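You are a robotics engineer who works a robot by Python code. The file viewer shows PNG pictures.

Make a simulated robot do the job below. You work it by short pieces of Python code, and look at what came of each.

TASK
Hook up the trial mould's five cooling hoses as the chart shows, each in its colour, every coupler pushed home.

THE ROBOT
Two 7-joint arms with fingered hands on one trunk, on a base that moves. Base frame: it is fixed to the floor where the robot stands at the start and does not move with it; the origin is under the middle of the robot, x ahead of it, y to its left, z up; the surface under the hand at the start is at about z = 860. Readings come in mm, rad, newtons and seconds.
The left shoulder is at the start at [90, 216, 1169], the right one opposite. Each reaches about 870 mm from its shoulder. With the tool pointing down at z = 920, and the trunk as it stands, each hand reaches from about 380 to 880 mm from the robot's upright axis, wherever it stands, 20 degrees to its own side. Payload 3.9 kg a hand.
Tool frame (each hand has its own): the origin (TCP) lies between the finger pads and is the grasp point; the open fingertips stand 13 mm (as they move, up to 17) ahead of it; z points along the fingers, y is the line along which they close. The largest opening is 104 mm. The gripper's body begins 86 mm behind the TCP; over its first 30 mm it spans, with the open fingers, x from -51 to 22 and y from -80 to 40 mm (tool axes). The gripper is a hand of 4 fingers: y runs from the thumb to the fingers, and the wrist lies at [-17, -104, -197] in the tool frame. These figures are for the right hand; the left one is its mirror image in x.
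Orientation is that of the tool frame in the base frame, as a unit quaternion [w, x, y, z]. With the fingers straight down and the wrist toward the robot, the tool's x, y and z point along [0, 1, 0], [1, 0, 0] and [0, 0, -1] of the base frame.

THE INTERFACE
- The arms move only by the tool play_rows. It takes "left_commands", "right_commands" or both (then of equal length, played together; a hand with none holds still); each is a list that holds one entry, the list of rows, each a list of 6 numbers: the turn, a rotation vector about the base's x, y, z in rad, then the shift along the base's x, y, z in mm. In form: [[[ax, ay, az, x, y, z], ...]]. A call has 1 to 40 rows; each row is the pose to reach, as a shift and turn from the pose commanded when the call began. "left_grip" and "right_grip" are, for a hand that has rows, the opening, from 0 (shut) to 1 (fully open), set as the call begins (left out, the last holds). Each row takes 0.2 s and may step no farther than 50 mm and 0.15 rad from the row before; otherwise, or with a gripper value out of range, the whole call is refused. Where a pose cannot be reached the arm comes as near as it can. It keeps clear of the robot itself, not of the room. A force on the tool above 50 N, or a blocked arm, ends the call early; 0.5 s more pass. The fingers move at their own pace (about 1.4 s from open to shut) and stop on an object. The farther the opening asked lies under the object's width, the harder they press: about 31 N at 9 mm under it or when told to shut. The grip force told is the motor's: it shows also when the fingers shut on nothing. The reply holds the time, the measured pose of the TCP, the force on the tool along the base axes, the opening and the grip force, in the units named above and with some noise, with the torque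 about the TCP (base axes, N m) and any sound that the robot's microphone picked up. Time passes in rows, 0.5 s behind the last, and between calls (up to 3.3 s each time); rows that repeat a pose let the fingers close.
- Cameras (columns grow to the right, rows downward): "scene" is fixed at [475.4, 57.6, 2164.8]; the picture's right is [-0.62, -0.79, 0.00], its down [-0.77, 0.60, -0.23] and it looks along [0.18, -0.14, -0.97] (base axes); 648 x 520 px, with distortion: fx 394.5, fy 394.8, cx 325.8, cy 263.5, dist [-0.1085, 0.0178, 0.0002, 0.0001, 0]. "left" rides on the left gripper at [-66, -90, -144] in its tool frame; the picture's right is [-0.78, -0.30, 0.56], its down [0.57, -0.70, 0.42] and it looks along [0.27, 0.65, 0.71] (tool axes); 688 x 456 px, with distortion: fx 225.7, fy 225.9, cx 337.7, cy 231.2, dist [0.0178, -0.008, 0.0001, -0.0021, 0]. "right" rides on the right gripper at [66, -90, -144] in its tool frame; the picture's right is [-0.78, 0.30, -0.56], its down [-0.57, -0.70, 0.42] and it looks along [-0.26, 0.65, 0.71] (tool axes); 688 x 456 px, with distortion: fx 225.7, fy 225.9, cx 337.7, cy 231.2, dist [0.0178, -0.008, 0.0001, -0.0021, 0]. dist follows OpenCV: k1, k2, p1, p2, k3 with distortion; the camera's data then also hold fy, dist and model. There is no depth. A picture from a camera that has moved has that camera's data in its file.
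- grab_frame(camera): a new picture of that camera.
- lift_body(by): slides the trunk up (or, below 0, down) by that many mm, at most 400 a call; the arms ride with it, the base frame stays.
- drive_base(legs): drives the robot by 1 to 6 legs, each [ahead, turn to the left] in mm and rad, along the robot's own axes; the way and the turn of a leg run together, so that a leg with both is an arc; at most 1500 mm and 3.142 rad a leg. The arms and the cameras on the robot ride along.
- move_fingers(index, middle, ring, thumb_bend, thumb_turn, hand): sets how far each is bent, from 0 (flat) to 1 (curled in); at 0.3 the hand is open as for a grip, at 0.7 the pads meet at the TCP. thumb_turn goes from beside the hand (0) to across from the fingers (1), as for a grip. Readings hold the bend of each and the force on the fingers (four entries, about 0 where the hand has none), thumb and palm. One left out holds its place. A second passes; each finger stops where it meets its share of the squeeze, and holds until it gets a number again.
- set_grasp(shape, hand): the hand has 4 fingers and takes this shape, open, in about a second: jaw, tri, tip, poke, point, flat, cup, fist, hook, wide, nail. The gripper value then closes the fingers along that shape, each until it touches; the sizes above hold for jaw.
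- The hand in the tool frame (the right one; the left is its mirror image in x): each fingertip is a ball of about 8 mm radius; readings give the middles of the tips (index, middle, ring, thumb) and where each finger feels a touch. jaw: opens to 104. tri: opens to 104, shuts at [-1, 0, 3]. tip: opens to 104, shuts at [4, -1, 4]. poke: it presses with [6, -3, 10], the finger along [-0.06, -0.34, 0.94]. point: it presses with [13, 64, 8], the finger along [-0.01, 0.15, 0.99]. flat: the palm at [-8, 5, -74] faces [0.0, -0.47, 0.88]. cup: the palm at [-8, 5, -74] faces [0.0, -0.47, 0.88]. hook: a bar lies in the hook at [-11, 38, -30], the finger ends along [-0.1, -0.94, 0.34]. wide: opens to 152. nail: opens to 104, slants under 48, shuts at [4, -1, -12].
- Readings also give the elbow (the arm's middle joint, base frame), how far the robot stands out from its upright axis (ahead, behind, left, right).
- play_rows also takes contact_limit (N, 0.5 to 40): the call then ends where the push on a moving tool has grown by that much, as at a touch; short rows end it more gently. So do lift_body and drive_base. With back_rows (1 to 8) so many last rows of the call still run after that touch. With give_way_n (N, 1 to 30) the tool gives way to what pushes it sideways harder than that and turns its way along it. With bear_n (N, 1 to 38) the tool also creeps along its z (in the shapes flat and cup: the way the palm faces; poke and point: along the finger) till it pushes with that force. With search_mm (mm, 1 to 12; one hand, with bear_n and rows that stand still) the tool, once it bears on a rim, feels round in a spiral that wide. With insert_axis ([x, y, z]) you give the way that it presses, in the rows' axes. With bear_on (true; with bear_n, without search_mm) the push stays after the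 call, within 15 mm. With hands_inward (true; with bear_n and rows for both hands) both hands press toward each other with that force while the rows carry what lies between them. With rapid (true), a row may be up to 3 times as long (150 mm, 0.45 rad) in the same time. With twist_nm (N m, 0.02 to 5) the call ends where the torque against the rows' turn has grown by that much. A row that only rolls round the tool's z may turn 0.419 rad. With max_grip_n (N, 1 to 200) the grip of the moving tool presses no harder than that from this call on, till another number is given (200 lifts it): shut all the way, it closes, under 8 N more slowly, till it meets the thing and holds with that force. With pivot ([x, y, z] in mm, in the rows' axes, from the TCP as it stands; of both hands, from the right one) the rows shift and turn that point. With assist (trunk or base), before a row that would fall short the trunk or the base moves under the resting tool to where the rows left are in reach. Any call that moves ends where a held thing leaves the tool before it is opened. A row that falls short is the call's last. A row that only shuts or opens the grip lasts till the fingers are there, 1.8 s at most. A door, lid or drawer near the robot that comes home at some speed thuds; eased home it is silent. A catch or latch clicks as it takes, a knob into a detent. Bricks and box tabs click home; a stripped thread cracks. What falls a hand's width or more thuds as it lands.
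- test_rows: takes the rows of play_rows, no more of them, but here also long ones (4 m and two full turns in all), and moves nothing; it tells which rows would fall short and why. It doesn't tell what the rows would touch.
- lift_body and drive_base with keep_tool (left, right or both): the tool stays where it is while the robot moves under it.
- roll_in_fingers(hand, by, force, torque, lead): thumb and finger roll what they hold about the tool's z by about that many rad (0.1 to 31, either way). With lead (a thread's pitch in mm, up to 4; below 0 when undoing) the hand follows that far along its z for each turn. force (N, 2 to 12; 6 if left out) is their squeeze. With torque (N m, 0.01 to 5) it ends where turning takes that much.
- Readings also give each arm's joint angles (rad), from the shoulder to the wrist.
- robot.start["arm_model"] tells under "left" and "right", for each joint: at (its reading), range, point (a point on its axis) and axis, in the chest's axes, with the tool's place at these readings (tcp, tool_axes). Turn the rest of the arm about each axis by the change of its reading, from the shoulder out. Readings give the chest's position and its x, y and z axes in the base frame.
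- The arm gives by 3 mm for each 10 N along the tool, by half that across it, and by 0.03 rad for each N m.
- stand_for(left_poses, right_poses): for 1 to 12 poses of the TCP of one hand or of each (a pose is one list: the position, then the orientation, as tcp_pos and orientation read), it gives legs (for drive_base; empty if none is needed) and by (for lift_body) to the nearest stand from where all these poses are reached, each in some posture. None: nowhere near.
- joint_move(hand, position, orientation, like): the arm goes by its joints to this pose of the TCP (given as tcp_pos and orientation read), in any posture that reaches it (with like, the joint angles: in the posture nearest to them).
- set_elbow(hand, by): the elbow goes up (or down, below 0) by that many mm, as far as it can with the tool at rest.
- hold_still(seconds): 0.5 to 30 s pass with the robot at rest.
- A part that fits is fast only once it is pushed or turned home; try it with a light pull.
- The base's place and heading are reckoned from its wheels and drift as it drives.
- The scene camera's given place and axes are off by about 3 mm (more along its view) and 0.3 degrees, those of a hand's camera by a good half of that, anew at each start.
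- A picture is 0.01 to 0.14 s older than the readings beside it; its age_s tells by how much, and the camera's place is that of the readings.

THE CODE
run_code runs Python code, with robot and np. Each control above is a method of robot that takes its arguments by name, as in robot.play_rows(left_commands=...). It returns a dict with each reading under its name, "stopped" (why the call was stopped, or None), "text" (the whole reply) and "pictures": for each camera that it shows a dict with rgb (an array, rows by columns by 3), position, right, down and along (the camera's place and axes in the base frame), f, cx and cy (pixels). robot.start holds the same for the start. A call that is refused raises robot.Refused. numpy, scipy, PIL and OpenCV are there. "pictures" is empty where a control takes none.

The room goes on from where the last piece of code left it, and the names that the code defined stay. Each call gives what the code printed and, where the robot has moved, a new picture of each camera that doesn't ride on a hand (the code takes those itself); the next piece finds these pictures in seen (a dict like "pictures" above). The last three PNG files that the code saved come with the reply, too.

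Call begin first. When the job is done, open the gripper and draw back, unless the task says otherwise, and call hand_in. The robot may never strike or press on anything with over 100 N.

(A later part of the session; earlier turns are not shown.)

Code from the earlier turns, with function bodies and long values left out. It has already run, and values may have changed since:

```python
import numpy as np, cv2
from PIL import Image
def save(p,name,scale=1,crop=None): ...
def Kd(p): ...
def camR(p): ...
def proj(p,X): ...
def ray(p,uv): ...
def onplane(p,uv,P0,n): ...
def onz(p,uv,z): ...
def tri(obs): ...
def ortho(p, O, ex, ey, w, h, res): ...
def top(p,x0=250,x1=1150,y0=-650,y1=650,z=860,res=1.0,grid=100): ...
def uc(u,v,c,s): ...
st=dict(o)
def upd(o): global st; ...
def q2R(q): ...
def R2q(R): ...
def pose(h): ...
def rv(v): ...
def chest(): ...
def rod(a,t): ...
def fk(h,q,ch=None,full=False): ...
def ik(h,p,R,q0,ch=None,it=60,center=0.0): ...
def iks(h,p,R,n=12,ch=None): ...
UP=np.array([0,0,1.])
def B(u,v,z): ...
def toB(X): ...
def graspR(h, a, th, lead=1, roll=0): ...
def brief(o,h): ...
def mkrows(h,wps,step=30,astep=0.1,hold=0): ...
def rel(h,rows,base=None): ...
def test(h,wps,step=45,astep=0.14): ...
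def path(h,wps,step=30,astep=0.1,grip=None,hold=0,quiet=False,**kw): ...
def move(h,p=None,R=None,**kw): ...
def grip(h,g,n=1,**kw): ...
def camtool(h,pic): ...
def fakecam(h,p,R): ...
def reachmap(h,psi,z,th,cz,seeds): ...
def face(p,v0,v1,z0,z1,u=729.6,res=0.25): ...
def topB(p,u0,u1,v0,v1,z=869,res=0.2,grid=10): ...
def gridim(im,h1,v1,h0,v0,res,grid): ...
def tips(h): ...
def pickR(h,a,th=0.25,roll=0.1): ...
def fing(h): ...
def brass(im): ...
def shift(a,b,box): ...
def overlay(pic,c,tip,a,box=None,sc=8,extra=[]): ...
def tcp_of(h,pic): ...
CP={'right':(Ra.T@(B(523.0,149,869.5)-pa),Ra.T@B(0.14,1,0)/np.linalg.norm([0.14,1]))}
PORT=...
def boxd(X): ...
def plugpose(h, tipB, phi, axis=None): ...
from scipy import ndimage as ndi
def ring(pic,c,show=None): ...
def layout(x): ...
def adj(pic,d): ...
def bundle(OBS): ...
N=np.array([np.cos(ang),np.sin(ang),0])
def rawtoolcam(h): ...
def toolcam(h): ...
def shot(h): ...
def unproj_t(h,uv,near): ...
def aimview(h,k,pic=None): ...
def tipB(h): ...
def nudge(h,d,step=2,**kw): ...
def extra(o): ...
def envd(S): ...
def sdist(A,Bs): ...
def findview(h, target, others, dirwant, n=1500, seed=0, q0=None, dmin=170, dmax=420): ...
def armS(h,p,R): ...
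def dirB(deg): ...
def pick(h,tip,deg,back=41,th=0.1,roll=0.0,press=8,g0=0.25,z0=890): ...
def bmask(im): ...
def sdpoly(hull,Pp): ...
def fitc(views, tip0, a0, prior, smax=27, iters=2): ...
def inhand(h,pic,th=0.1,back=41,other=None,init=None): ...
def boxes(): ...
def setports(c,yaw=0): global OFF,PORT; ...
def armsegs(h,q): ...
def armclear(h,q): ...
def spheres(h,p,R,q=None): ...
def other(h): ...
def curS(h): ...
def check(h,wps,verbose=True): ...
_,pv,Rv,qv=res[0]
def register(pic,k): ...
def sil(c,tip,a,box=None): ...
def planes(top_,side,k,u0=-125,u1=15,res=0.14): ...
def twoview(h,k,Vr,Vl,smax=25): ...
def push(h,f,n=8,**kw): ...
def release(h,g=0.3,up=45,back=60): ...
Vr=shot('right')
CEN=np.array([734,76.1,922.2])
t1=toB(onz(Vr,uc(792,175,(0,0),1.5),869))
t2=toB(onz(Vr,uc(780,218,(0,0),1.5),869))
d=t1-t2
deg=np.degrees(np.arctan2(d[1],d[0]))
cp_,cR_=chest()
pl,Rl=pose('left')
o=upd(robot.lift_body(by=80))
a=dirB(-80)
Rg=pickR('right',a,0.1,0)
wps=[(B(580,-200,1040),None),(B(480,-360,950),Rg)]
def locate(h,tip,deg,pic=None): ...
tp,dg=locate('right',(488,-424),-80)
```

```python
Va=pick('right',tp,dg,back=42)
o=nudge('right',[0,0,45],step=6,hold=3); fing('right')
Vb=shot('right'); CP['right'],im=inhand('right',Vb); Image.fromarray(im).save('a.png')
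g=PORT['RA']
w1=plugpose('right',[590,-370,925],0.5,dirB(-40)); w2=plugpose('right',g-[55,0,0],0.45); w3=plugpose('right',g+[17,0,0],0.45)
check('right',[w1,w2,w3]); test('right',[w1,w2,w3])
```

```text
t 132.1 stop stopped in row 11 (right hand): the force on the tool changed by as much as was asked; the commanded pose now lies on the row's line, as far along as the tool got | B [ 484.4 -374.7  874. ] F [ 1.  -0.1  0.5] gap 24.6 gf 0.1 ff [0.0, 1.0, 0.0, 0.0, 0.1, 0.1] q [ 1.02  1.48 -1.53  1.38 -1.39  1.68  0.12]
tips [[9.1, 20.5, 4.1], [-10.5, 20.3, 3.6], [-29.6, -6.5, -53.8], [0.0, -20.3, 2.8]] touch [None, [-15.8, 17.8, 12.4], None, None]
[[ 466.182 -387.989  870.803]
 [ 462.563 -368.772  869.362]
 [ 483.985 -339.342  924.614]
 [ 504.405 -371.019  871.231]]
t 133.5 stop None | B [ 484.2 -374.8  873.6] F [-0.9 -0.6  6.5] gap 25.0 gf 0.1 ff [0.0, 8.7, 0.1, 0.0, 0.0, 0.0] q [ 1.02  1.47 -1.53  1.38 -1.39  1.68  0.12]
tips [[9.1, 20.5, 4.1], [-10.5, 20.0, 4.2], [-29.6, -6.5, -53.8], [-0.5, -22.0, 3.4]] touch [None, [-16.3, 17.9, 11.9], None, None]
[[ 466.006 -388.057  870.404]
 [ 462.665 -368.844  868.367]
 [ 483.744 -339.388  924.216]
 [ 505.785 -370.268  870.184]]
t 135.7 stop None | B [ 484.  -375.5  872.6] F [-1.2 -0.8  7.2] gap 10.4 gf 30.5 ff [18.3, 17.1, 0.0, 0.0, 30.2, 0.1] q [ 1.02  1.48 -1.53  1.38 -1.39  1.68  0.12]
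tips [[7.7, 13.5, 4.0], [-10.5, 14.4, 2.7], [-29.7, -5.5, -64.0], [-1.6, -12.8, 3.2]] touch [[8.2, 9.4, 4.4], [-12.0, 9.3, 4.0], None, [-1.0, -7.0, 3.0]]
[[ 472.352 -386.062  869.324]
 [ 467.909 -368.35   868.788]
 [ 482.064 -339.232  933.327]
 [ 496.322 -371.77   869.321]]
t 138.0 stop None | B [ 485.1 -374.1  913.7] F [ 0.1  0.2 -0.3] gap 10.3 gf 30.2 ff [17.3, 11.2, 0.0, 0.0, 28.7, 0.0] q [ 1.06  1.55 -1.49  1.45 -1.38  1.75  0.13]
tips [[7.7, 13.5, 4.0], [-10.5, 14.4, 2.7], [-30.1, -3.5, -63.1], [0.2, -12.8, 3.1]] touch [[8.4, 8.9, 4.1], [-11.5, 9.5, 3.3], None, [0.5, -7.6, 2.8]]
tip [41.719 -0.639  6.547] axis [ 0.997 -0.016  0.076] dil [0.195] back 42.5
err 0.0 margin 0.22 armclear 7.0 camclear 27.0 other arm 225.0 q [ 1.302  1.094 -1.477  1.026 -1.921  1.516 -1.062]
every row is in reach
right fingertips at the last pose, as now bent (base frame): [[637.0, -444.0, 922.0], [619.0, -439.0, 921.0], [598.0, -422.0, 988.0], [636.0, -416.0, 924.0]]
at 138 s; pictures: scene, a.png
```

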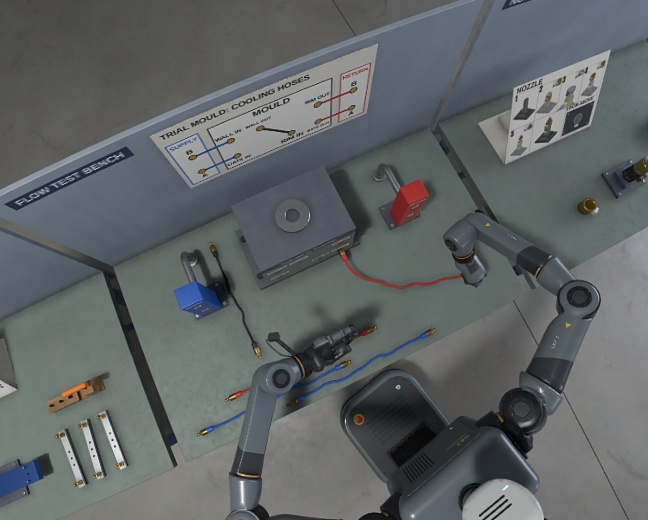

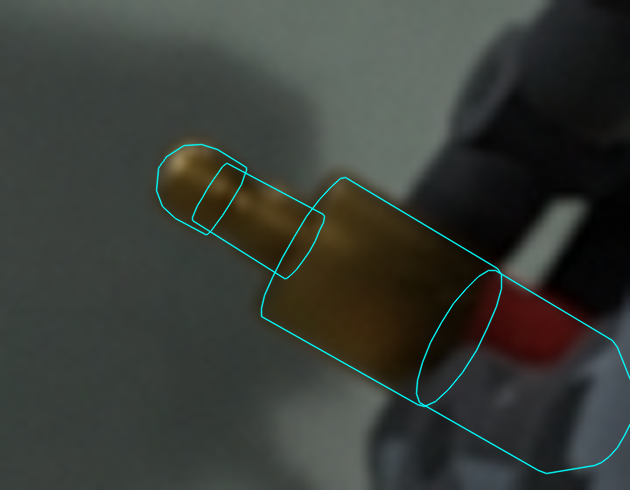

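```python
PH=0.35
w1=plugpose('right',[590,-350,925],0.5,dirB(-40)); w2=plugpose('right',g-[50,0,0],PH); w3=plugpose('right',g+[17,0,0],PH)
check('right',[w1,w2,w3])
o=path('right',[w1,w2],step=25,astep=0.1,hold=1); fing('right')
hose=np.array([np.r_[B(u,v,z),20] for u,v,z in [(600,-280,915),(560,-260,890),(530,-200,870),(690,-29,922),(650,-35,910),(600,-70,880)]])
Sr=[armS('right',*w3),armS('right',*w2),armS('right',*plugpose('right',g-[80,0,0],PH)),hose]
res=findview('left',B(*g)-N*20,Sr,UP,n=2500,seed=1)
```

```text
err 0.0 margin 0.22 armclear 6.0 camclear 14.0 other arm 241.0 q [ 1.278  1.137 -1.45   1.028 -1.841  1.463 -1.106]
t 141.6 stop None | B [ 640.3 -286.6  928. ] F [ 0.2  0.1 -0.5] gap 10.3 gf 29.9 ff [17.7, 11.8, 0.0, 0.0, 29.5, 0.0] q [ 1.23  1.35 -1.44  1.41 -1.86  1.48 -0.94]
   off by 3.4 0.006
tips [[7.7, 13.5, 4.0], [-10.5, 14.4, 2.7], [-30.1, -3.5, -63.1], [-0.3, -12.8, 2.3]] touch [[7.3, 8.9, 3.7], [-11.9, 8.9, 3.6], None, [-0.2, -8.4, 2.6]]
1.38 tcp [ 689. -102. 1000.] cam [ 512. -134.  977.] z [ 0.869  0.009 -0.494] y [ 0.465 -0.35   0.813] q [ 0.885  0.022 -0.964  1.33   2.349  0.776 -2.014]
1.28 tcp [ 477. -264. 1047.] cam [479. -93. 987.] z [ 0.514 -0.638  0.573] y [-0.226 -0.745 -0.627] q [ 0.547 -0.035 -1.148  1.345 -0.749  0.253 -1.35 ]
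1.2 tcp [ 500. -250.  955.] cam [503. -69. 952.] z [ 0.599 -0.798 -0.063] y [-0.71  -0.493 -0.503] q [ 1.066  0.136 -1.429  1.202 -0.747  0.402 -0.252]
1.16 tcp [636. -71. 979.] cam [ 473. -148. 1000.] z [ 0.754  0.08  -0.652] y [ 0.655 -0.01   0.756] q [ 2.014 -0.128 -2.088  1.278 -2.608  1.286 -0.837]
at 142 s; pictures: scene
```

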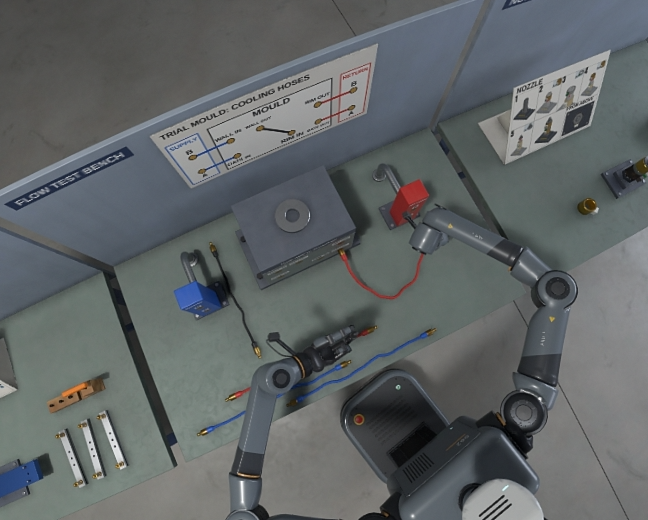

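```python
RV={'left':Rv.copy()}; PV={'left':toB(pv)-np.array([732.4,-28.9,923])}; print(PV)
pv2=B(*(g+PV['left']+[0,25,15]))
wps=[(pv2+B(0,120,70),Rv),(pv2,Rv)]
r_=check('left',wps); print(min(sdist(armS('left',pv2,Rv),S_) for S_ in Sr))
if r_[:,0].max()<2 and r_[:,4].min()>25:
    path('left',wps,step=35,hold=3)
    Vr=shot('right');Vl=shot('left'); save(Vl,'a.png',1.2)
    cp=twoview('right','RA',Vr,Vl); print(cp)
```

```text
{'left': array([-230.431,    2.672,   45.628])}
err 0.0 margin 0.52 armclear 83.0 camclear 151.0 other arm 54.0 q [ 1.134  0.12  -1.416  1.105 -0.796  0.521 -1.186]
28.5357005171132
t 144.5 stop None | B [ 505.1 -254.7  980.8] F [ 0.2 -0.8 -0.3] gap 20.3 gf 0.0 ff [0.0, 0.0, 0.0, 0.1, 0.0, 0.1] q [ 1.11  0.12 -1.4   1.1  -0.83  0.53 -1.18]
   off by 3.2 0.003
reg RA [ 0.88  -0.933  0.532] 0.1
reg RA [ 1.469 -0.18   2.526] 0.31
tip-port [-49.446  -1.192   3.336] was [-50.31   -1.831   1.631] axis [ 1.    -0.019 -0.015] was [0.978 0.18  0.108] [ 0.344 -0.646]
(array([42.687, -1.59 ,  5.056]), array([0.996, 0.006, 0.088]))
at 145 s; pictures: scene, a.png, b.png, c.png
```

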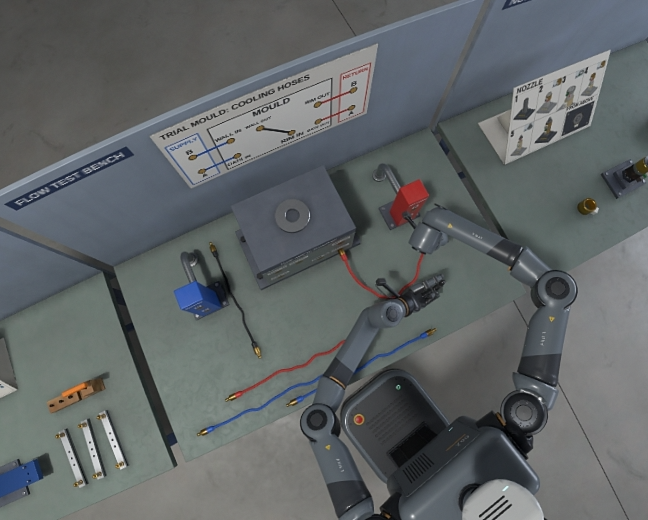

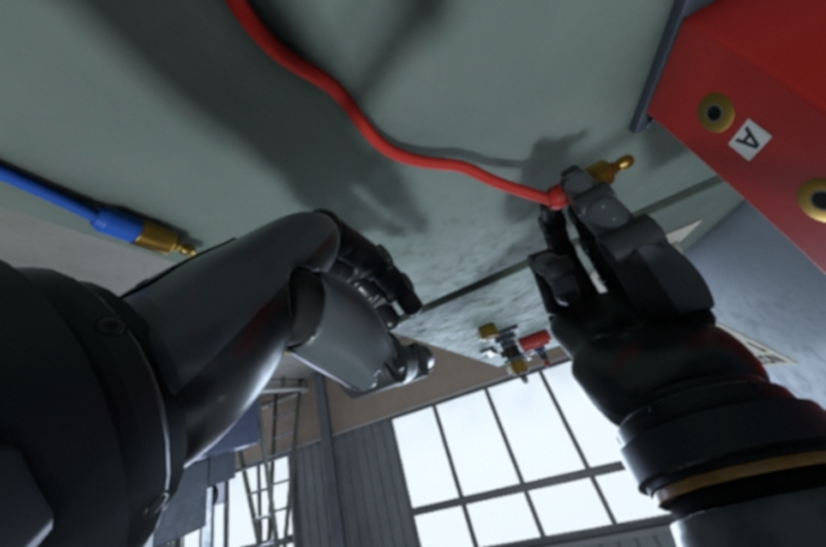

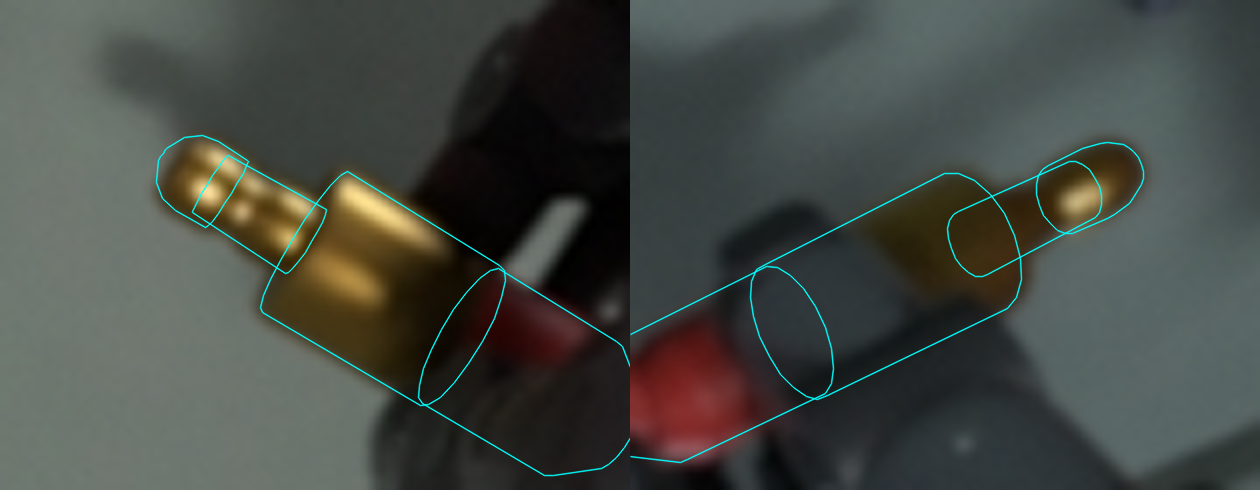

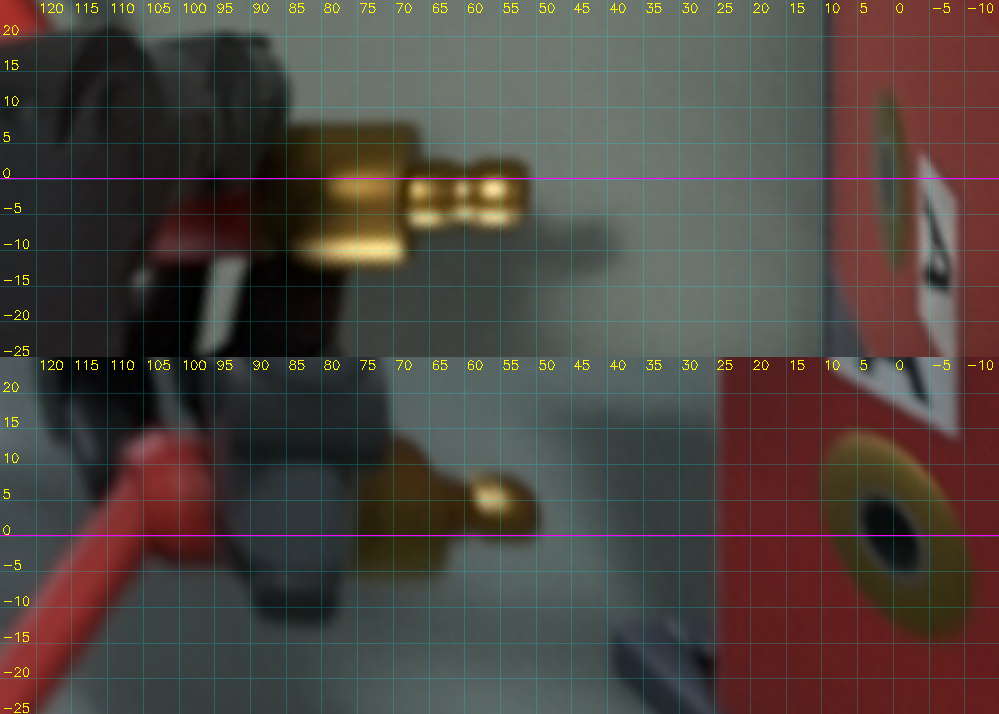

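```python
CP['right']=cp
o=move('right',*plugpose('right',g-[12,0,0],PH),step=12,hold=3); print(tipB('right')-g)
Vr=shot('right');Vl=shot('left')
Image.fromarray(planes(register(Vr,'RA'),register(Vl,'RA'),'RA',u0=-85)).save('c.png')
```

```text
t 146.0 stop None | B [ 679.5 -286.2  921.3] F [ 0.  -0.3 -0.5] gap 10.3 gf 30.1 ff [17.6, 11.6, 0.2, 0.0, 29.1, 0.0] q [ 1.23  1.24 -1.43  1.23 -1.87  1.45 -1.02]
[-11.532  -0.155  -2.266]
no ring (array([ 734. , -283.4,  922.6]), array([271.213, 241.932]), 0.00817157793790102)
reg RA [ 1.367 -0.31   2.593] 0.31
at 146 s; pictures: scene, c.png
```

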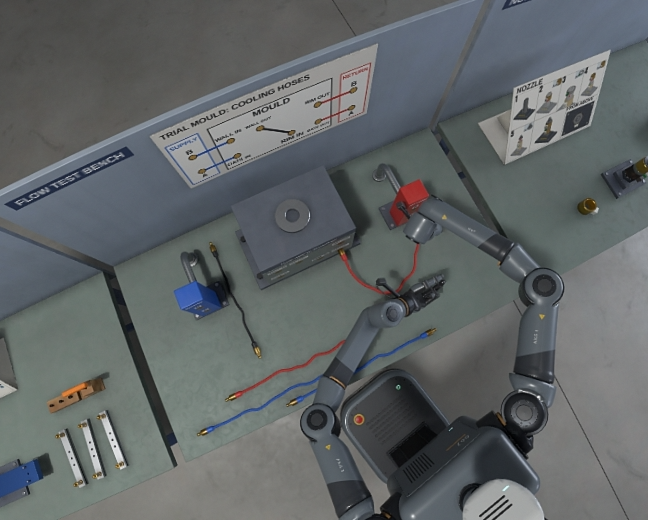

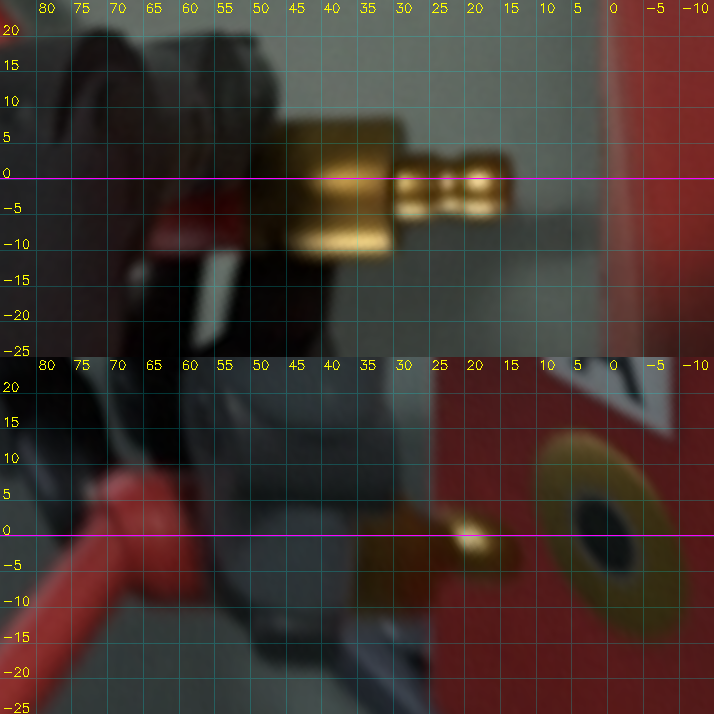

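```python
def tweak(h,d,rot=(0,0,0),hold=3):
    p,R=pose(h); piv=R@CP[h][0]; w=B(*rot); s=B(*d)+piv-rv(w)@piv
    row=[float(v) for v in np.r_[w,s]]
    o=upd(robot.play_rows(**{h+'_commands':[[[v/2 for v in row]]+[row]*(1+hold)]})); brief(o,h); print('   tip',tipB(h)); return o
tweak('right',[4,0.4,2.0],rot=(0,-0.03,0))
Vr=shot('right');Vl=shot('left')
Image.fromarray(planes(Vr,register(Vl,'RA'),'RA',u0=-85)).save('c.png')
```

```text
t 147.1 stop None | B [ 682.3 -285.7  922.2] F [ 0.2 -0.4 -0.7] gap 10.3 gf 30.0 ff [17.6, 11.6, 0.1, 0.1, 29.1, 0.1] q [ 1.23  1.25 -1.43  1.24 -1.88  1.43 -1.  ]
   tip [ 725.237 -283.589  922.523]
reg RA [ 1.306 -0.24   2.385] 0.28
at 147 s; pictures: scene, c.png
```

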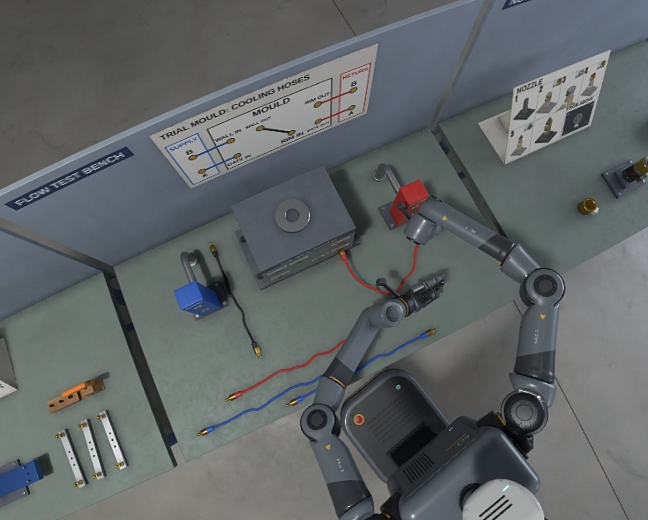

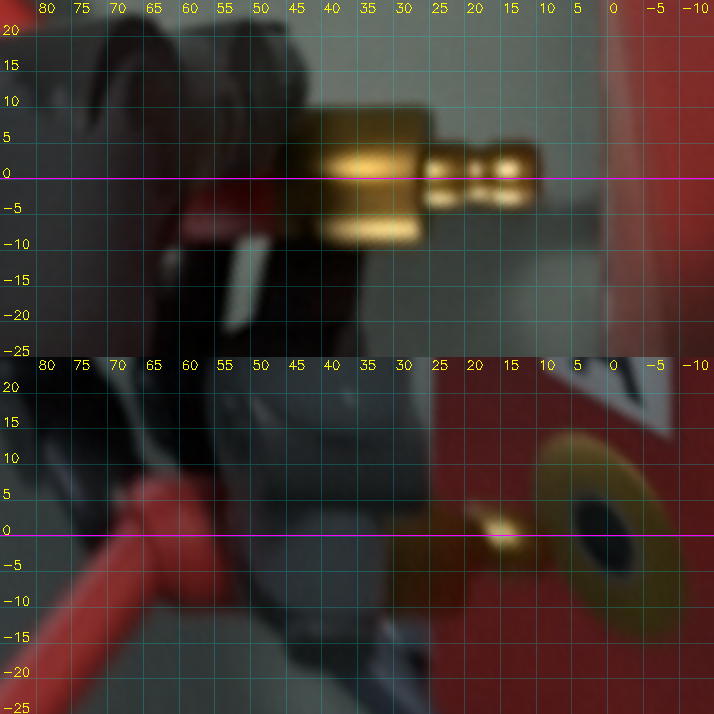

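```python
def enter(h,k,d=(0,0)):
    o=nudge(h,[3,d[0],d[1]],step=2,hold=1)
    o=nudge(h,[24,0,0],step=1.2,contact_limit=6); dep=tipB(h)[0]-PORT[k][0]; print('depth',round(dep,1),'tq',toB(o[h+'_torque'])); return dep
def home(h,k):
    heard=False
    for f,n in [(15,8),(24,8),(28,6)]:
        o=push(h,f,n=n); print('depth',round(tipB(h)[0]-PORT[k][0],1))
        if 'snap' in o['text']: heard=True
        if heard or o['stopped'] or tipB(h)[0]-PORT[k][0]>22: break
    return heard
def pulltest(h,f=4.5):
    for i in range(8):
        F=toB(st[h+'_ft_force'])[0]
        if F>f: break
        o=nudge(h,[-max(3.1,min(6,-F*0.35)),0,0],step=2,hold=2)
dep=enter('right','RA',(0,0.8))
if dep>4:
    if home('right','RA'): pulltest('right')
Vl=shot('left'); Image.fromarray(planes(None,register(Vl,'RA'),'RA',u0=-85)).save('c.png')
```

```text
t 148.1 stop None | B [ 685.7 -284.9  923.9] F [ 0.8 -0.  -0.4] gap 10.3 gf 30.4 ff [17.6, 11.6, 0.1, 0.0, 29.0, 0.0] q [ 1.23  1.24 -1.43  1.23 -1.88  1.43 -1.01]
   tip [ 728.636 -282.75   924.223]
t 151.3 stop stopped in row 13 (right hand): the force on the tool changed by as much as was asked; the commanded pose now lies on the row's line, as far along as the tool got | B [ 699.  -283.8  923.2] F [-0.1 -0.2  0.2] gap 10.0 gf 29.8 ff [17.3, 11.2, 0.0, 0.0, 27.8, 0.0] q [ 1.24  1.2  -1.42  1.15 -1.88  1.43 -1.04]
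   tip [ 741.923 -281.784  923.344]
depth 7.9 tq [-0.029 -0.006 -0.02 ]
t 153.0 stop None | B [ 703.7 -285.   922.9] F [-8.1 -0.8 -0.9] gap 9.9 gf 30.2 ff [16.4, 12.6, 0.0, 0.1, 28.4, 0.1] q [ 1.24  1.17 -1.42  1.09 -1.88  1.43 -1.08]
   tip [ 746.691 -283.054  922.695] ft [-11.79    0.106  -2.   ] tq [ 0.001  0.041 -0.04 ]
tips [[7.7, 13.5, 4.0], [-11.8, 13.8, 3.4], [-30.1, -3.5, -63.1], [-0.5, -14.1, 3.2]] touch [[7.9, 9.2, 3.5], [-11.2, 9.3, 3.8], None, [-0.3, -7.5, 3.6]]
depth 12.7
t 155.0 stop None | B [ 713.4 -284.5  924.6] F [-15.7  -0.8  -0.1] gap 9.2 gf 30.0 ff [15.9, 13.4, 0.0, 0.0, 29.7, 0.0] q [ 1.25  1.13 -1.42  1.03 -1.88  1.43 -1.1 ]
   >> heard: snap
   tip [ 756.396 -282.588  924.476] ft [-17.049   0.296  -0.4  ] tq [-0.023  0.108 -0.16 ]
tips [[7.7, 13.5, 4.0], [-12.1, 12.5, 2.9], [-30.1, -3.5, -63.1], [-5.0, -12.7, 2.2]] touch [[8.2, 9.3, 5.1], [-10.8, 8.8, 3.7], None, [-4.1, -7.9, 1.8]]
   ## heard: snap
depth 22.4
t 156.0 stop None | B [ 712.3 -283.1  924.7] F [-7.5 -1.7  0.2] gap 9.5 gf 30.1 ff [16.1, 13.4, 0.0, 0.1, 28.7, 0.0] q [ 1.25  1.15 -1.42  1.06 -1.88  1.43 -1.09]
   tip [ 755.272 -281.12   924.756]
t 157.1 stop None | B [ 711.7 -284.5  924.5] F [-2.9 -1.  -1.2] gap 9.6 gf 30.2 ff [16.3, 12.1, 0.0, 0.1, 27.9, 0.0] q [ 1.25  1.16 -1.42  1.08 -1.88  1.43 -1.08]
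   tip [ 754.664 -282.507  924.649]
t 158.0 stop None | B [ 711.  -284.2  923.6] F [ 2.6 -0.5  0.1] gap 9.5 gf 29.9 ff [16.1, 11.5, 0.0, 0.0, 27.9, 0.0] q [ 1.25  1.17 -1.42  1.09 -1.88  1.42 -1.07]
   tip [ 753.958 -281.891  923.935]
t 158.9 stop None | B [ 706.9 -282.3  924.3] F [ 6.3 -0.5  0.2] gap 10.0 gf 30.0 ff [16.1, 11.2, 0.0, 0.1, 27.5, 0.1] q [ 1.24  1.18 -1.42  1.11 -1.88  1.42 -1.06]
   tip [ 749.868 -280.015  924.635]
reg RA [ 1.543 -1.264  4.468] 0.17
at 159 s; pictures: scene, c.png
```

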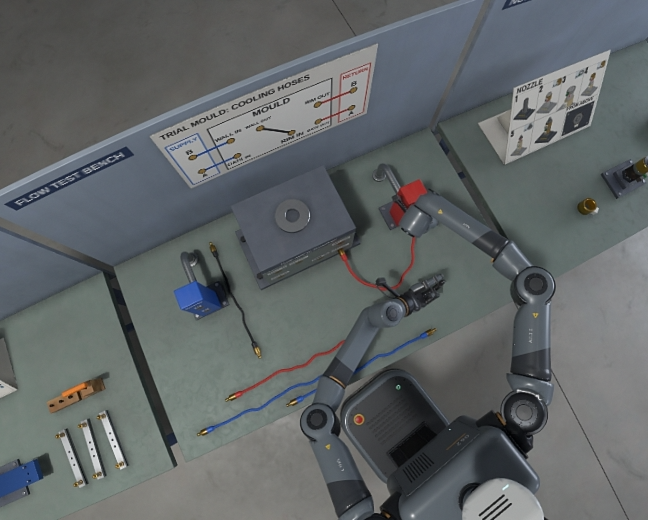

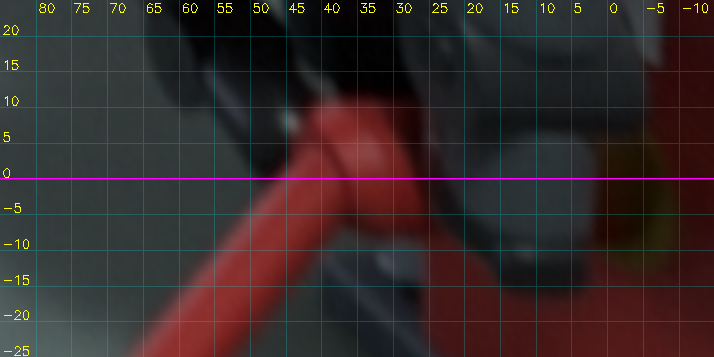

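```python
release('right'); del CP['right']
Vl=shot('left'); Vr=shot('right'); Image.fromarray(planes(Vr,Vl,'RA',u0=-85)).save('c.png')
pl,Rl=pose('left'); path('left',[(pl+B(-10,100,80),Rl),(pl+B(0,450,150),Rl)],step=40)
```

```text
t 159.4 stop None | B [ 707.2 -282.2  924.5] F [ 2.2  0.2 -0.4] gap 9.9 gf 30.0 ff [16.3, 11.4, 0.0, 0.0, 27.8, 0.0] q [ 1.25  1.18 -1.42  1.1  -1.88  1.43 -1.07]
   tip [ 750.165 -280.029  924.741]
t 161.3 stop None | B [ 707.1 -283.4  924.3] F [0.8 0.2 0.2] gap 31.0 gf 0.0 ff [0.1, 0.0, 0.0, 0.0, 0.0, 0.1] q [ 1.25  1.18 -1.42  1.1  -1.88  1.43 -1.07]
t 165.0 stop None | B [ 642.6 -292.6  967.8] F [-0.4 -0.4  0.1] gap 31.0 gf 0.0 ff [0.1, 0.0, 0.1, 0.1, 0.0, 0.1] q [ 1.26  1.43 -1.4   1.48 -1.85  1.51 -0.96]
t 168.1 stop None | B [ 506.5  196.1 1131.8] F [-0.4 -0.5 -0.3] gap 20.3 gf 0.1 ff [0.0, 0.1, 0.0, 0.0, 0.0, 0.1] q [ 0.92  1.23 -1.01  1.56 -0.53  1.24 -1.4 ]
at 168 s; pictures: scene, c.png
```

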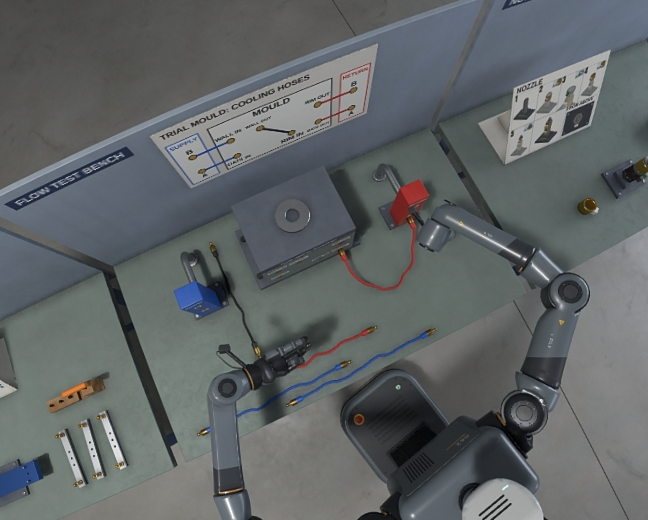

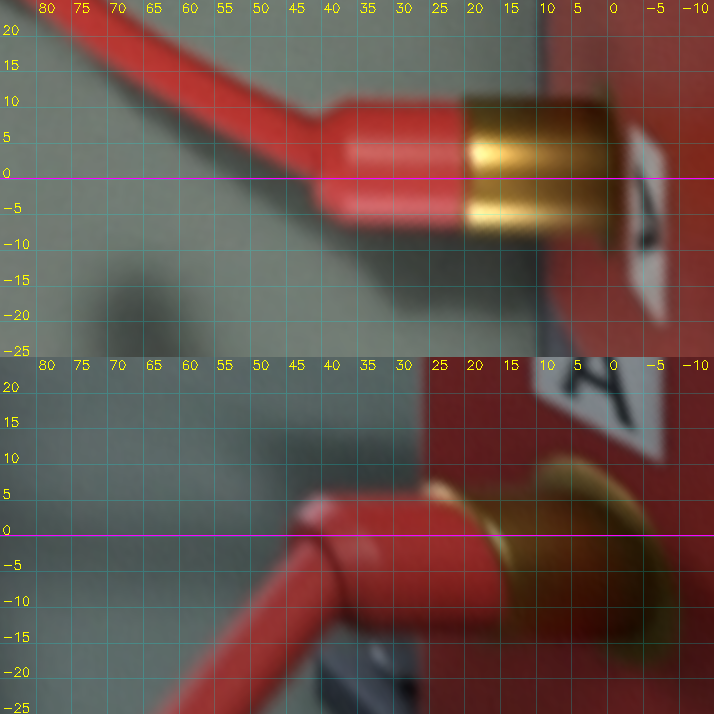

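```python
Image.fromarray(topB(seen['scene'],330,850,-600,700,z=868,res=1,grid=100)).save('b.png')
cp_,cR_=chest()
for dz in (0,100,200):
  for dd in (0,15):
    a=dirB(-90+dd); q,e,m=ik('right',B(459,-30,873)-a*41,pickR('right',a,0.1,0),[1.1,1.2,-1.5,1.5,-1.4,1.8,0.3],ch=(cp_+UP*dz,cR_),center=0.3)
    print(dz,dd,q,round(e,1),round(m,2))
```

```text
0 0 [ 1.318  0.694 -1.643  1.25  -1.04   1.561  0.94 ] 0.0 0.45
0 15 [ 1.386  0.65  -1.715  1.284 -1.083  1.605  0.78 ] 0.0 0.4
100 0 [ 1.14   0.529 -1.619  0.994 -1.166  1.51   0.824] 0.0 0.5
100 15 [ 1.194  0.491 -1.692  1.033 -1.221  1.55   0.68 ] 0.0 0.46
200 0 [ 0.968  0.251 -1.549  0.509 -1.306  1.496  0.603] 0.0 0.47
200 15 [ 0.999  0.237 -1.618  0.578 -1.382  1.527  0.482] 0.0 0.48
at 168 s; pictures: b.png
```

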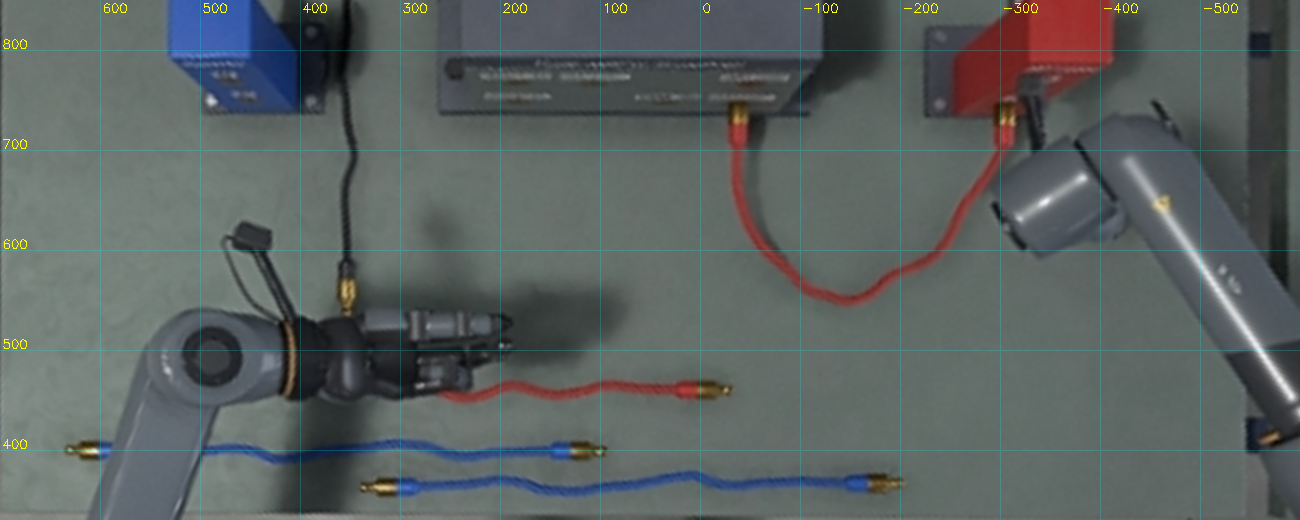

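```python
a=dirB(-90); Rg=pickR('right',a,0.1,0)
wps=[(B(560,-250,1010),None),(B(480,-80,1000),pickR('right',dirB(-60),0.1,0)),(B(459,22,945),Rg)]
r_=check('right',wps); test('right',wps)
if r_[:,0].max()<2 and r_[:,2:].min()>15:
    path('right',wps,step=35,astep=0.12,hold=3,grip=0.25)
    tp,dg=locate('right',(460,-32),-90)
```

```text
err 0.0 margin 0.02 armclear 78.0 camclear 91.0 other arm 76.0 q [ 1.301  0.728 -1.414  1.314 -1.108  1.73   1.066]
every row is in reach
right fingertips at the last pose, as now bent (base frame): [[427.0, -79.0, 942.0], [432.0, -60.0, 940.0], [466.0, -42.0, 996.0], [475.0, -80.0, 942.0]]
t 172.2 stop None | B [458.3  23.4 944.8] F [-0.2  0.1 -0.4] gap 24.9 gf 0.1 ff [0.0, 0.1, 0.0, 0.0, 0.0, 0.0] q [ 1.47  0.74 -1.68  1.33 -0.92  1.6   0.99]
found [458.704 -33.119 868.8  ] -91.3 score 20.0 [0.591]
at 172 s; pictures: scene, a.png
```

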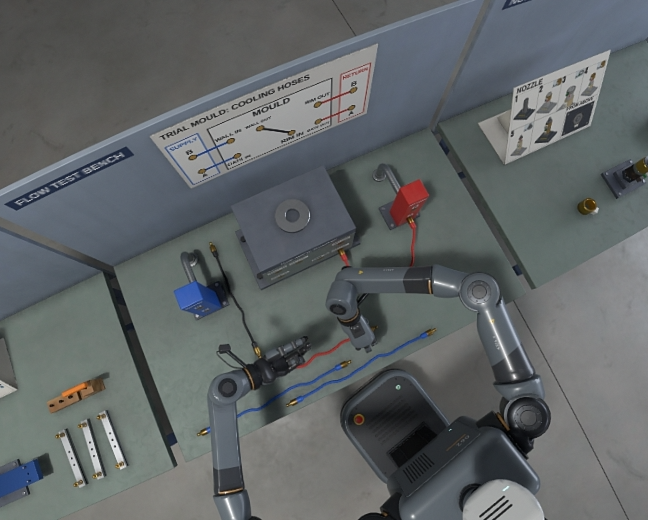

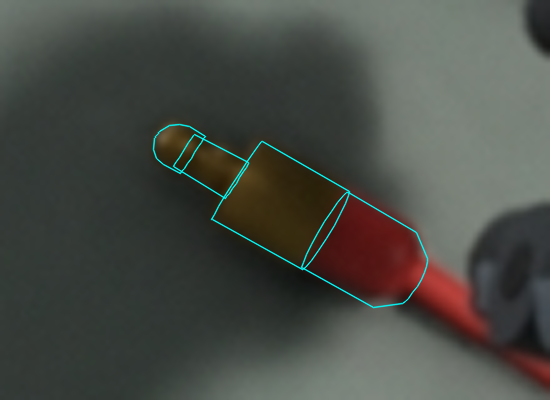

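```python
Va=pick('right',tp,dg,back=42)
o=nudge('right',[0,0,45],step=6,hold=3); fing('right')
Vb=shot('right'); CP['right'],im=inhand('right',Vb); Image.fromarray(im).save('a.png')
g=PORT['RB']; PH=0.4
wps=[plugpose('right',[470,-220,935],0.5,dirB(-80)),plugpose('right',[560,-310,980],0.5,dirB(-35)),plugpose('right',g-[50,0,0],PH)]; w3=plugpose('right',g+[17,0,0],PH)
r_=check('right',wps+[w3]); test('right',wps+[w3])
```

```text
t 176.9 stop stopped in row 11 (right hand): the force on the tool changed by as much as was asked; the commanded pose now lies on the row's line, as far along as the tool got | B [459.9   9.5 873.9] F [ 0.4 -0.   0.2] gap 26.4 gf 0.1 ff [0.0, 0.5, 0.0, 0.0, 0.0, 0.0] q [ 1.36  0.71 -1.72  1.26 -0.97  1.51  0.93]
tips [[8.9, 21.3, 5.0], [-11.7, 21.1, 3.1], [-30.1, -7.6, -53.7], [-0.2, -21.0, 3.2]] touch [None, [-15.8, 17.4, 12.4], None, None]
[[438.395   0.713 869.739]
 [439.114  21.389 869.67 ]
 [468.32   44.387 924.502]
 [480.912   8.88  870.726]]
t 178.4 stop None | B [458.1   9.4 873.9] F [-0.9 -0.2  6.5] gap 25.7 gf 0.0 ff [0.0, 8.7, 0.0, 0.0, 0.0, 0.0] q [ 1.35  0.7  -1.72  1.26 -0.97  1.51  0.92]
tips [[8.9, 21.3, 5.0], [-10.6, 20.2, 3.1], [-30.1, -7.6, -53.7], [-0.2, -21.0, 3.2]] touch [None, [-15.3, 17.0, 11.3], None, None]
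[[436.566   0.6   869.825]
 [438.131  20.161 869.876]
 [466.674  44.257 924.502]
 [479.076   8.824 870.632]]
t 180.6 stop None | B [459.2   9.6 872.7] F [-1.1  0.3  7.5] gap 10.2 gf 30.1 ff [20.0, 15.0, 0.0, 0.0, 29.4, 0.0] q [ 1.35  0.7  -1.72  1.26 -0.97  1.51  0.92]
tips [[8.2, 12.7, 3.5], [-11.5, 12.6, 3.4], [-29.8, -5.7, -63.4], [-1.1, -13.5, 1.9]] touch [[6.9, 8.5, 5.3], [-9.5, 7.3, 4.2], None, [1.0, -9.2, 1.9]]
[[446.276   1.385 870.017]
 [446.868  20.996 868.234]
 [465.871  45.122 932.956]
 [472.706  10.132 870.685]]
t 182.9 stop None | B [458.5   8.8 914.9] F [-0.1  0.4 -0.4] gap 10.4 gf 20.7 ff [11.3, 7.7, 0.0, 0.0, 19.0, 0.0] q [ 1.41  0.77 -1.69  1.34 -0.96  1.55  0.97]
tips [[8.2, 12.7, 3.5], [-11.5, 12.6, 3.4], [-29.5, -4.2, -64.8], [-1.2, -14.9, 1.4]] touch [[8.1, 8.4, 4.0], [-8.6, 8.1, 3.2], None, [0.5, -9.0, 2.8]]
tip [43.239 -5.63   5.725] axis [ 0.994 -0.081  0.068] dil [0.105] back 45.0
err 0.0 margin 0.19 armclear 32.0 camclear 74.0 other arm 126.0 q [ 1.536  1.153 -1.705  1.039 -1.716  1.568 -1.071]
every row is in reach
right fingertips at the last pose, as now bent (base frame): [[636.0, -443.0, 995.0], [617.0, -438.0, 994.0], [598.0, -422.0, 1062.0], [635.0, -415.0, 999.0]]
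at 183 s; pictures: scene, a.png
```

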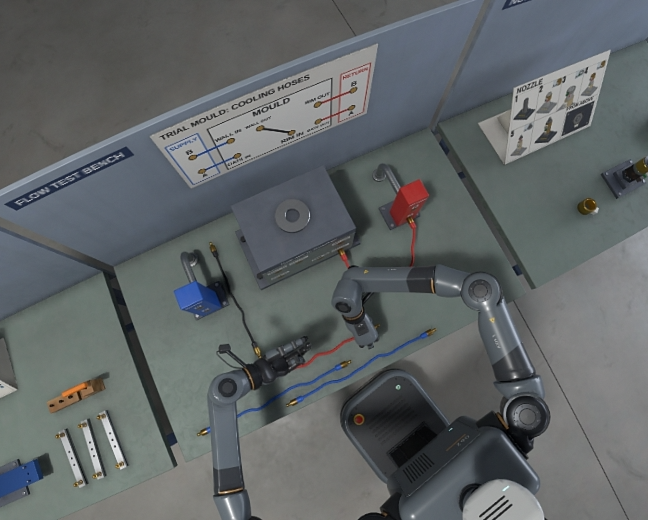

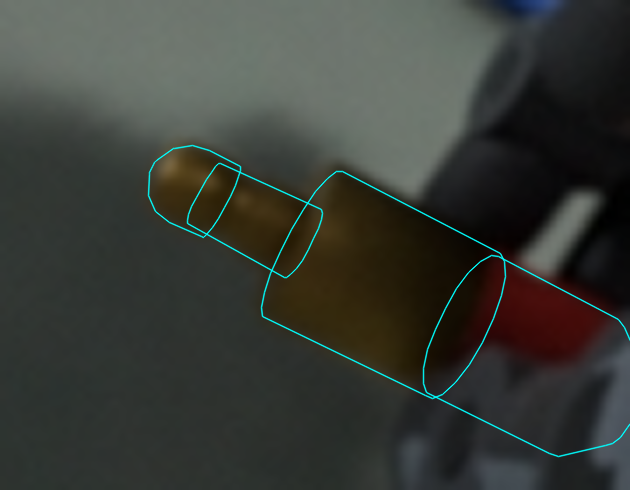

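```python
o=grip('right',0.0,n=6,max_grip_n=30); fing('right')
Vb=shot('right'); CP['right'],im=inhand('right',Vb); Image.fromarray(im).save('a.png')
```

```text
t 184.2 stop None | B [458.4   8.9 914.7] F [-0.   0.3 -0.2] gap 10.4 gf 21.2 ff [12.4, 7.3, 0.0, 0.0, 19.8, 0.0] q [ 1.41  0.76 -1.69  1.34 -0.96  1.55  0.97]
tips [[8.2, 12.7, 3.5], [-11.5, 12.6, 3.4], [-29.5, -4.2, -64.8], [0.9, -15.6, 2.1]] touch [[8.6, 7.2, 3.7], [-8.8, 7.5, 3.0], None, [-0.1, -10.3, 3.2]]
tip [43.455 -5.147  5.633] axis [ 0.996 -0.072  0.059] dil [0.087] back 44.1
at 184 s; pictures: scene, a.png
```

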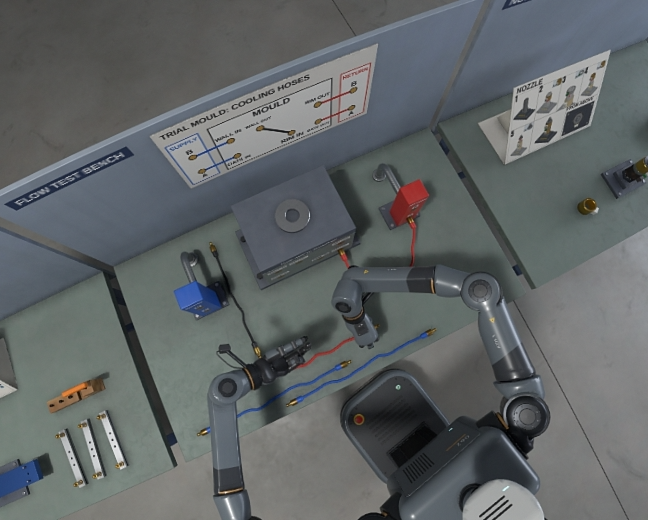

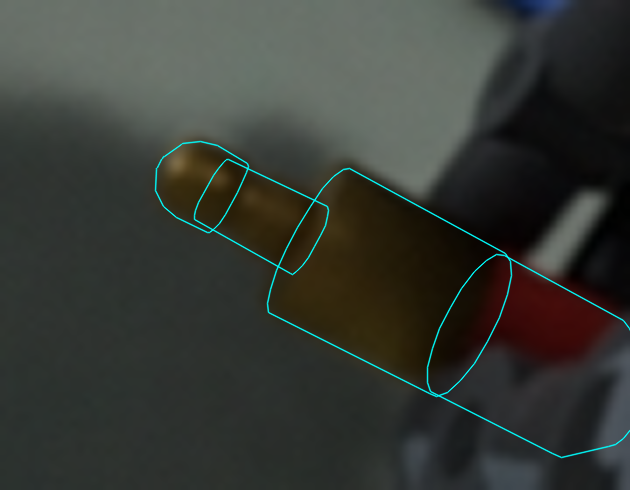

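```python
wps=[plugpose('right',[470,-220,935],0.5,dirB(-80)),plugpose('right',[560,-310,980],0.5,dirB(-35)),plugpose('right',g-[50,0,0],PH)]
o=path('right',wps[:1],step=20,astep=0.1,hold=1); fing('right')
Vb=shot('right'); CP['right'],im=inhand('right',Vb,init=CP['right']); Image.fromarray(im).save('a.png')
```

```text
t 186.8 stop None | B [ 461.3 -176.9  937.5] F [ 0.5  0.1 -0.3] gap 10.4 gf 20.7 ff [12.3, 7.2, 0.1, 0.0, 19.7, 0.1] q [ 1.4   1.3  -1.75  1.64 -1.08  1.64  0.62]
tips [[8.2, 12.7, 3.5], [-11.5, 12.6, 3.4], [-29.5, -4.2, -64.8], [0.9, -15.6, 2.1]] touch [[8.3, 6.4, 3.6], [-8.7, 7.8, 2.6], None, [0.0, -9.9, 3.5]]
tip [43.593 -5.078  5.853] axis [ 0.995 -0.08   0.067] dil [-0.023] back 44.2
at 187 s; pictures: scene, a.png
```

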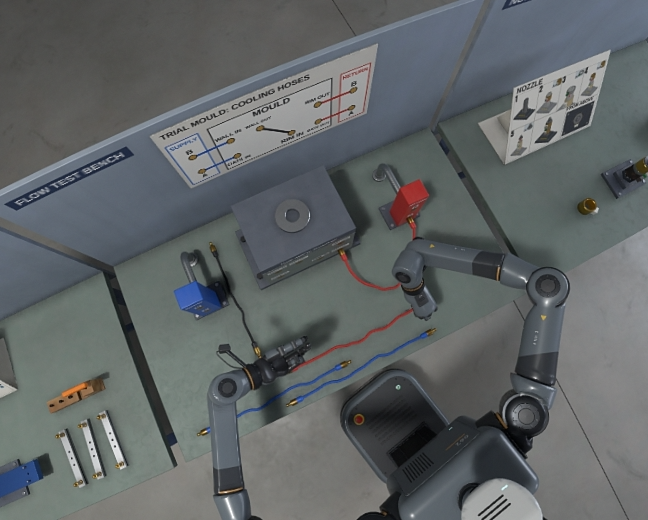

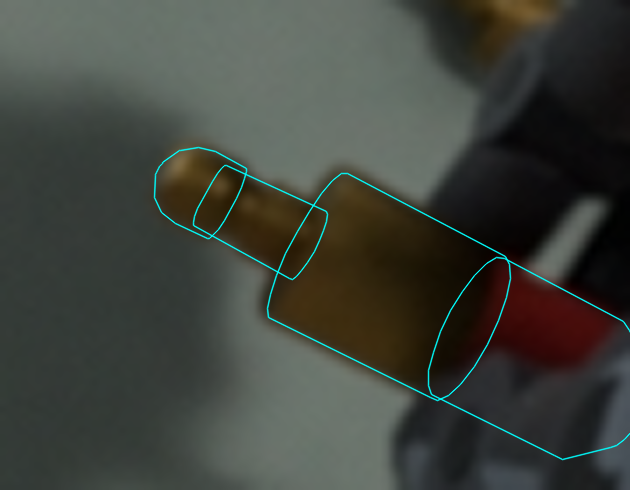

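```python
o=path('right',wps[1:],step=22,astep=0.1,hold=1); fing('right')
pv2=B(*(g+PV['left']+[-5,35,10]))
wl=[(pv2+B(0,150,50),Rv),(pv2,Rv)]
r_=check('left',wl)
if r_[:,0].max()<2 and r_[:,4].min()>25:
    path('left',wl,step=35,hold=3)
    Vr=shot('right');Vl=shot('left'); save(Vl,'a.png',1.2)
    cp=twoview('right','RB',Vr,Vl); print(cp)
```

```text
t 190.5 stop None | B [ 641.2 -286.2 1000.3] F [-0.1  0.6 -0.8] gap 9.9 gf 20.5 ff [12.7, 6.1, 0.0, 0.0, 19.3, 0.0] q [ 1.56  1.36 -1.71  1.4  -1.72  1.6  -0.94]
tips [[8.5, 10.9, 4.4], [-10.9, 12.0, 3.5], [-29.5, -4.2, -64.8], [0.4, -16.0, 3.4]] touch [[8.5, 4.8, 3.4], [-10.6, 7.0, 3.0], None, [-0.5, -10.6, 2.9]]
err 0.0 margin 0.64 armclear 156.0 camclear 157.0 other arm 64.0 q [ 1.263  0.234 -1.39   1.274 -0.84   0.515 -0.984]
t 194.3 stop None | B [ 498.7 -247.5 1052.4] F [ 0.1 -0.4 -0.1] gap 20.3 gf 0.0 ff [0.0, 0.0, 0.1, 0.1, 0.1, 0.0] q [ 1.26  0.23 -1.38  1.27 -0.85  0.52 -0.97]
no ring (array([ 734. , -286.9,  993.1]), array([216.766, 219.348]), 0.07757731527090073)
reg RB [1.982 0.233 2.774] 0.29
tip-port [-48.503  -0.805   1.146] was [-48.918  -0.122  -1.135] axis [ 1.    -0.01   0.011] was [0.989 0.124 0.079] [-0.319 -0.224]
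(array([44.169, -4.69 ,  3.537]), array([ 0.997, -0.062,  0.045]))
at 194 s; pictures: scene, a.png, b.png, c.png
```

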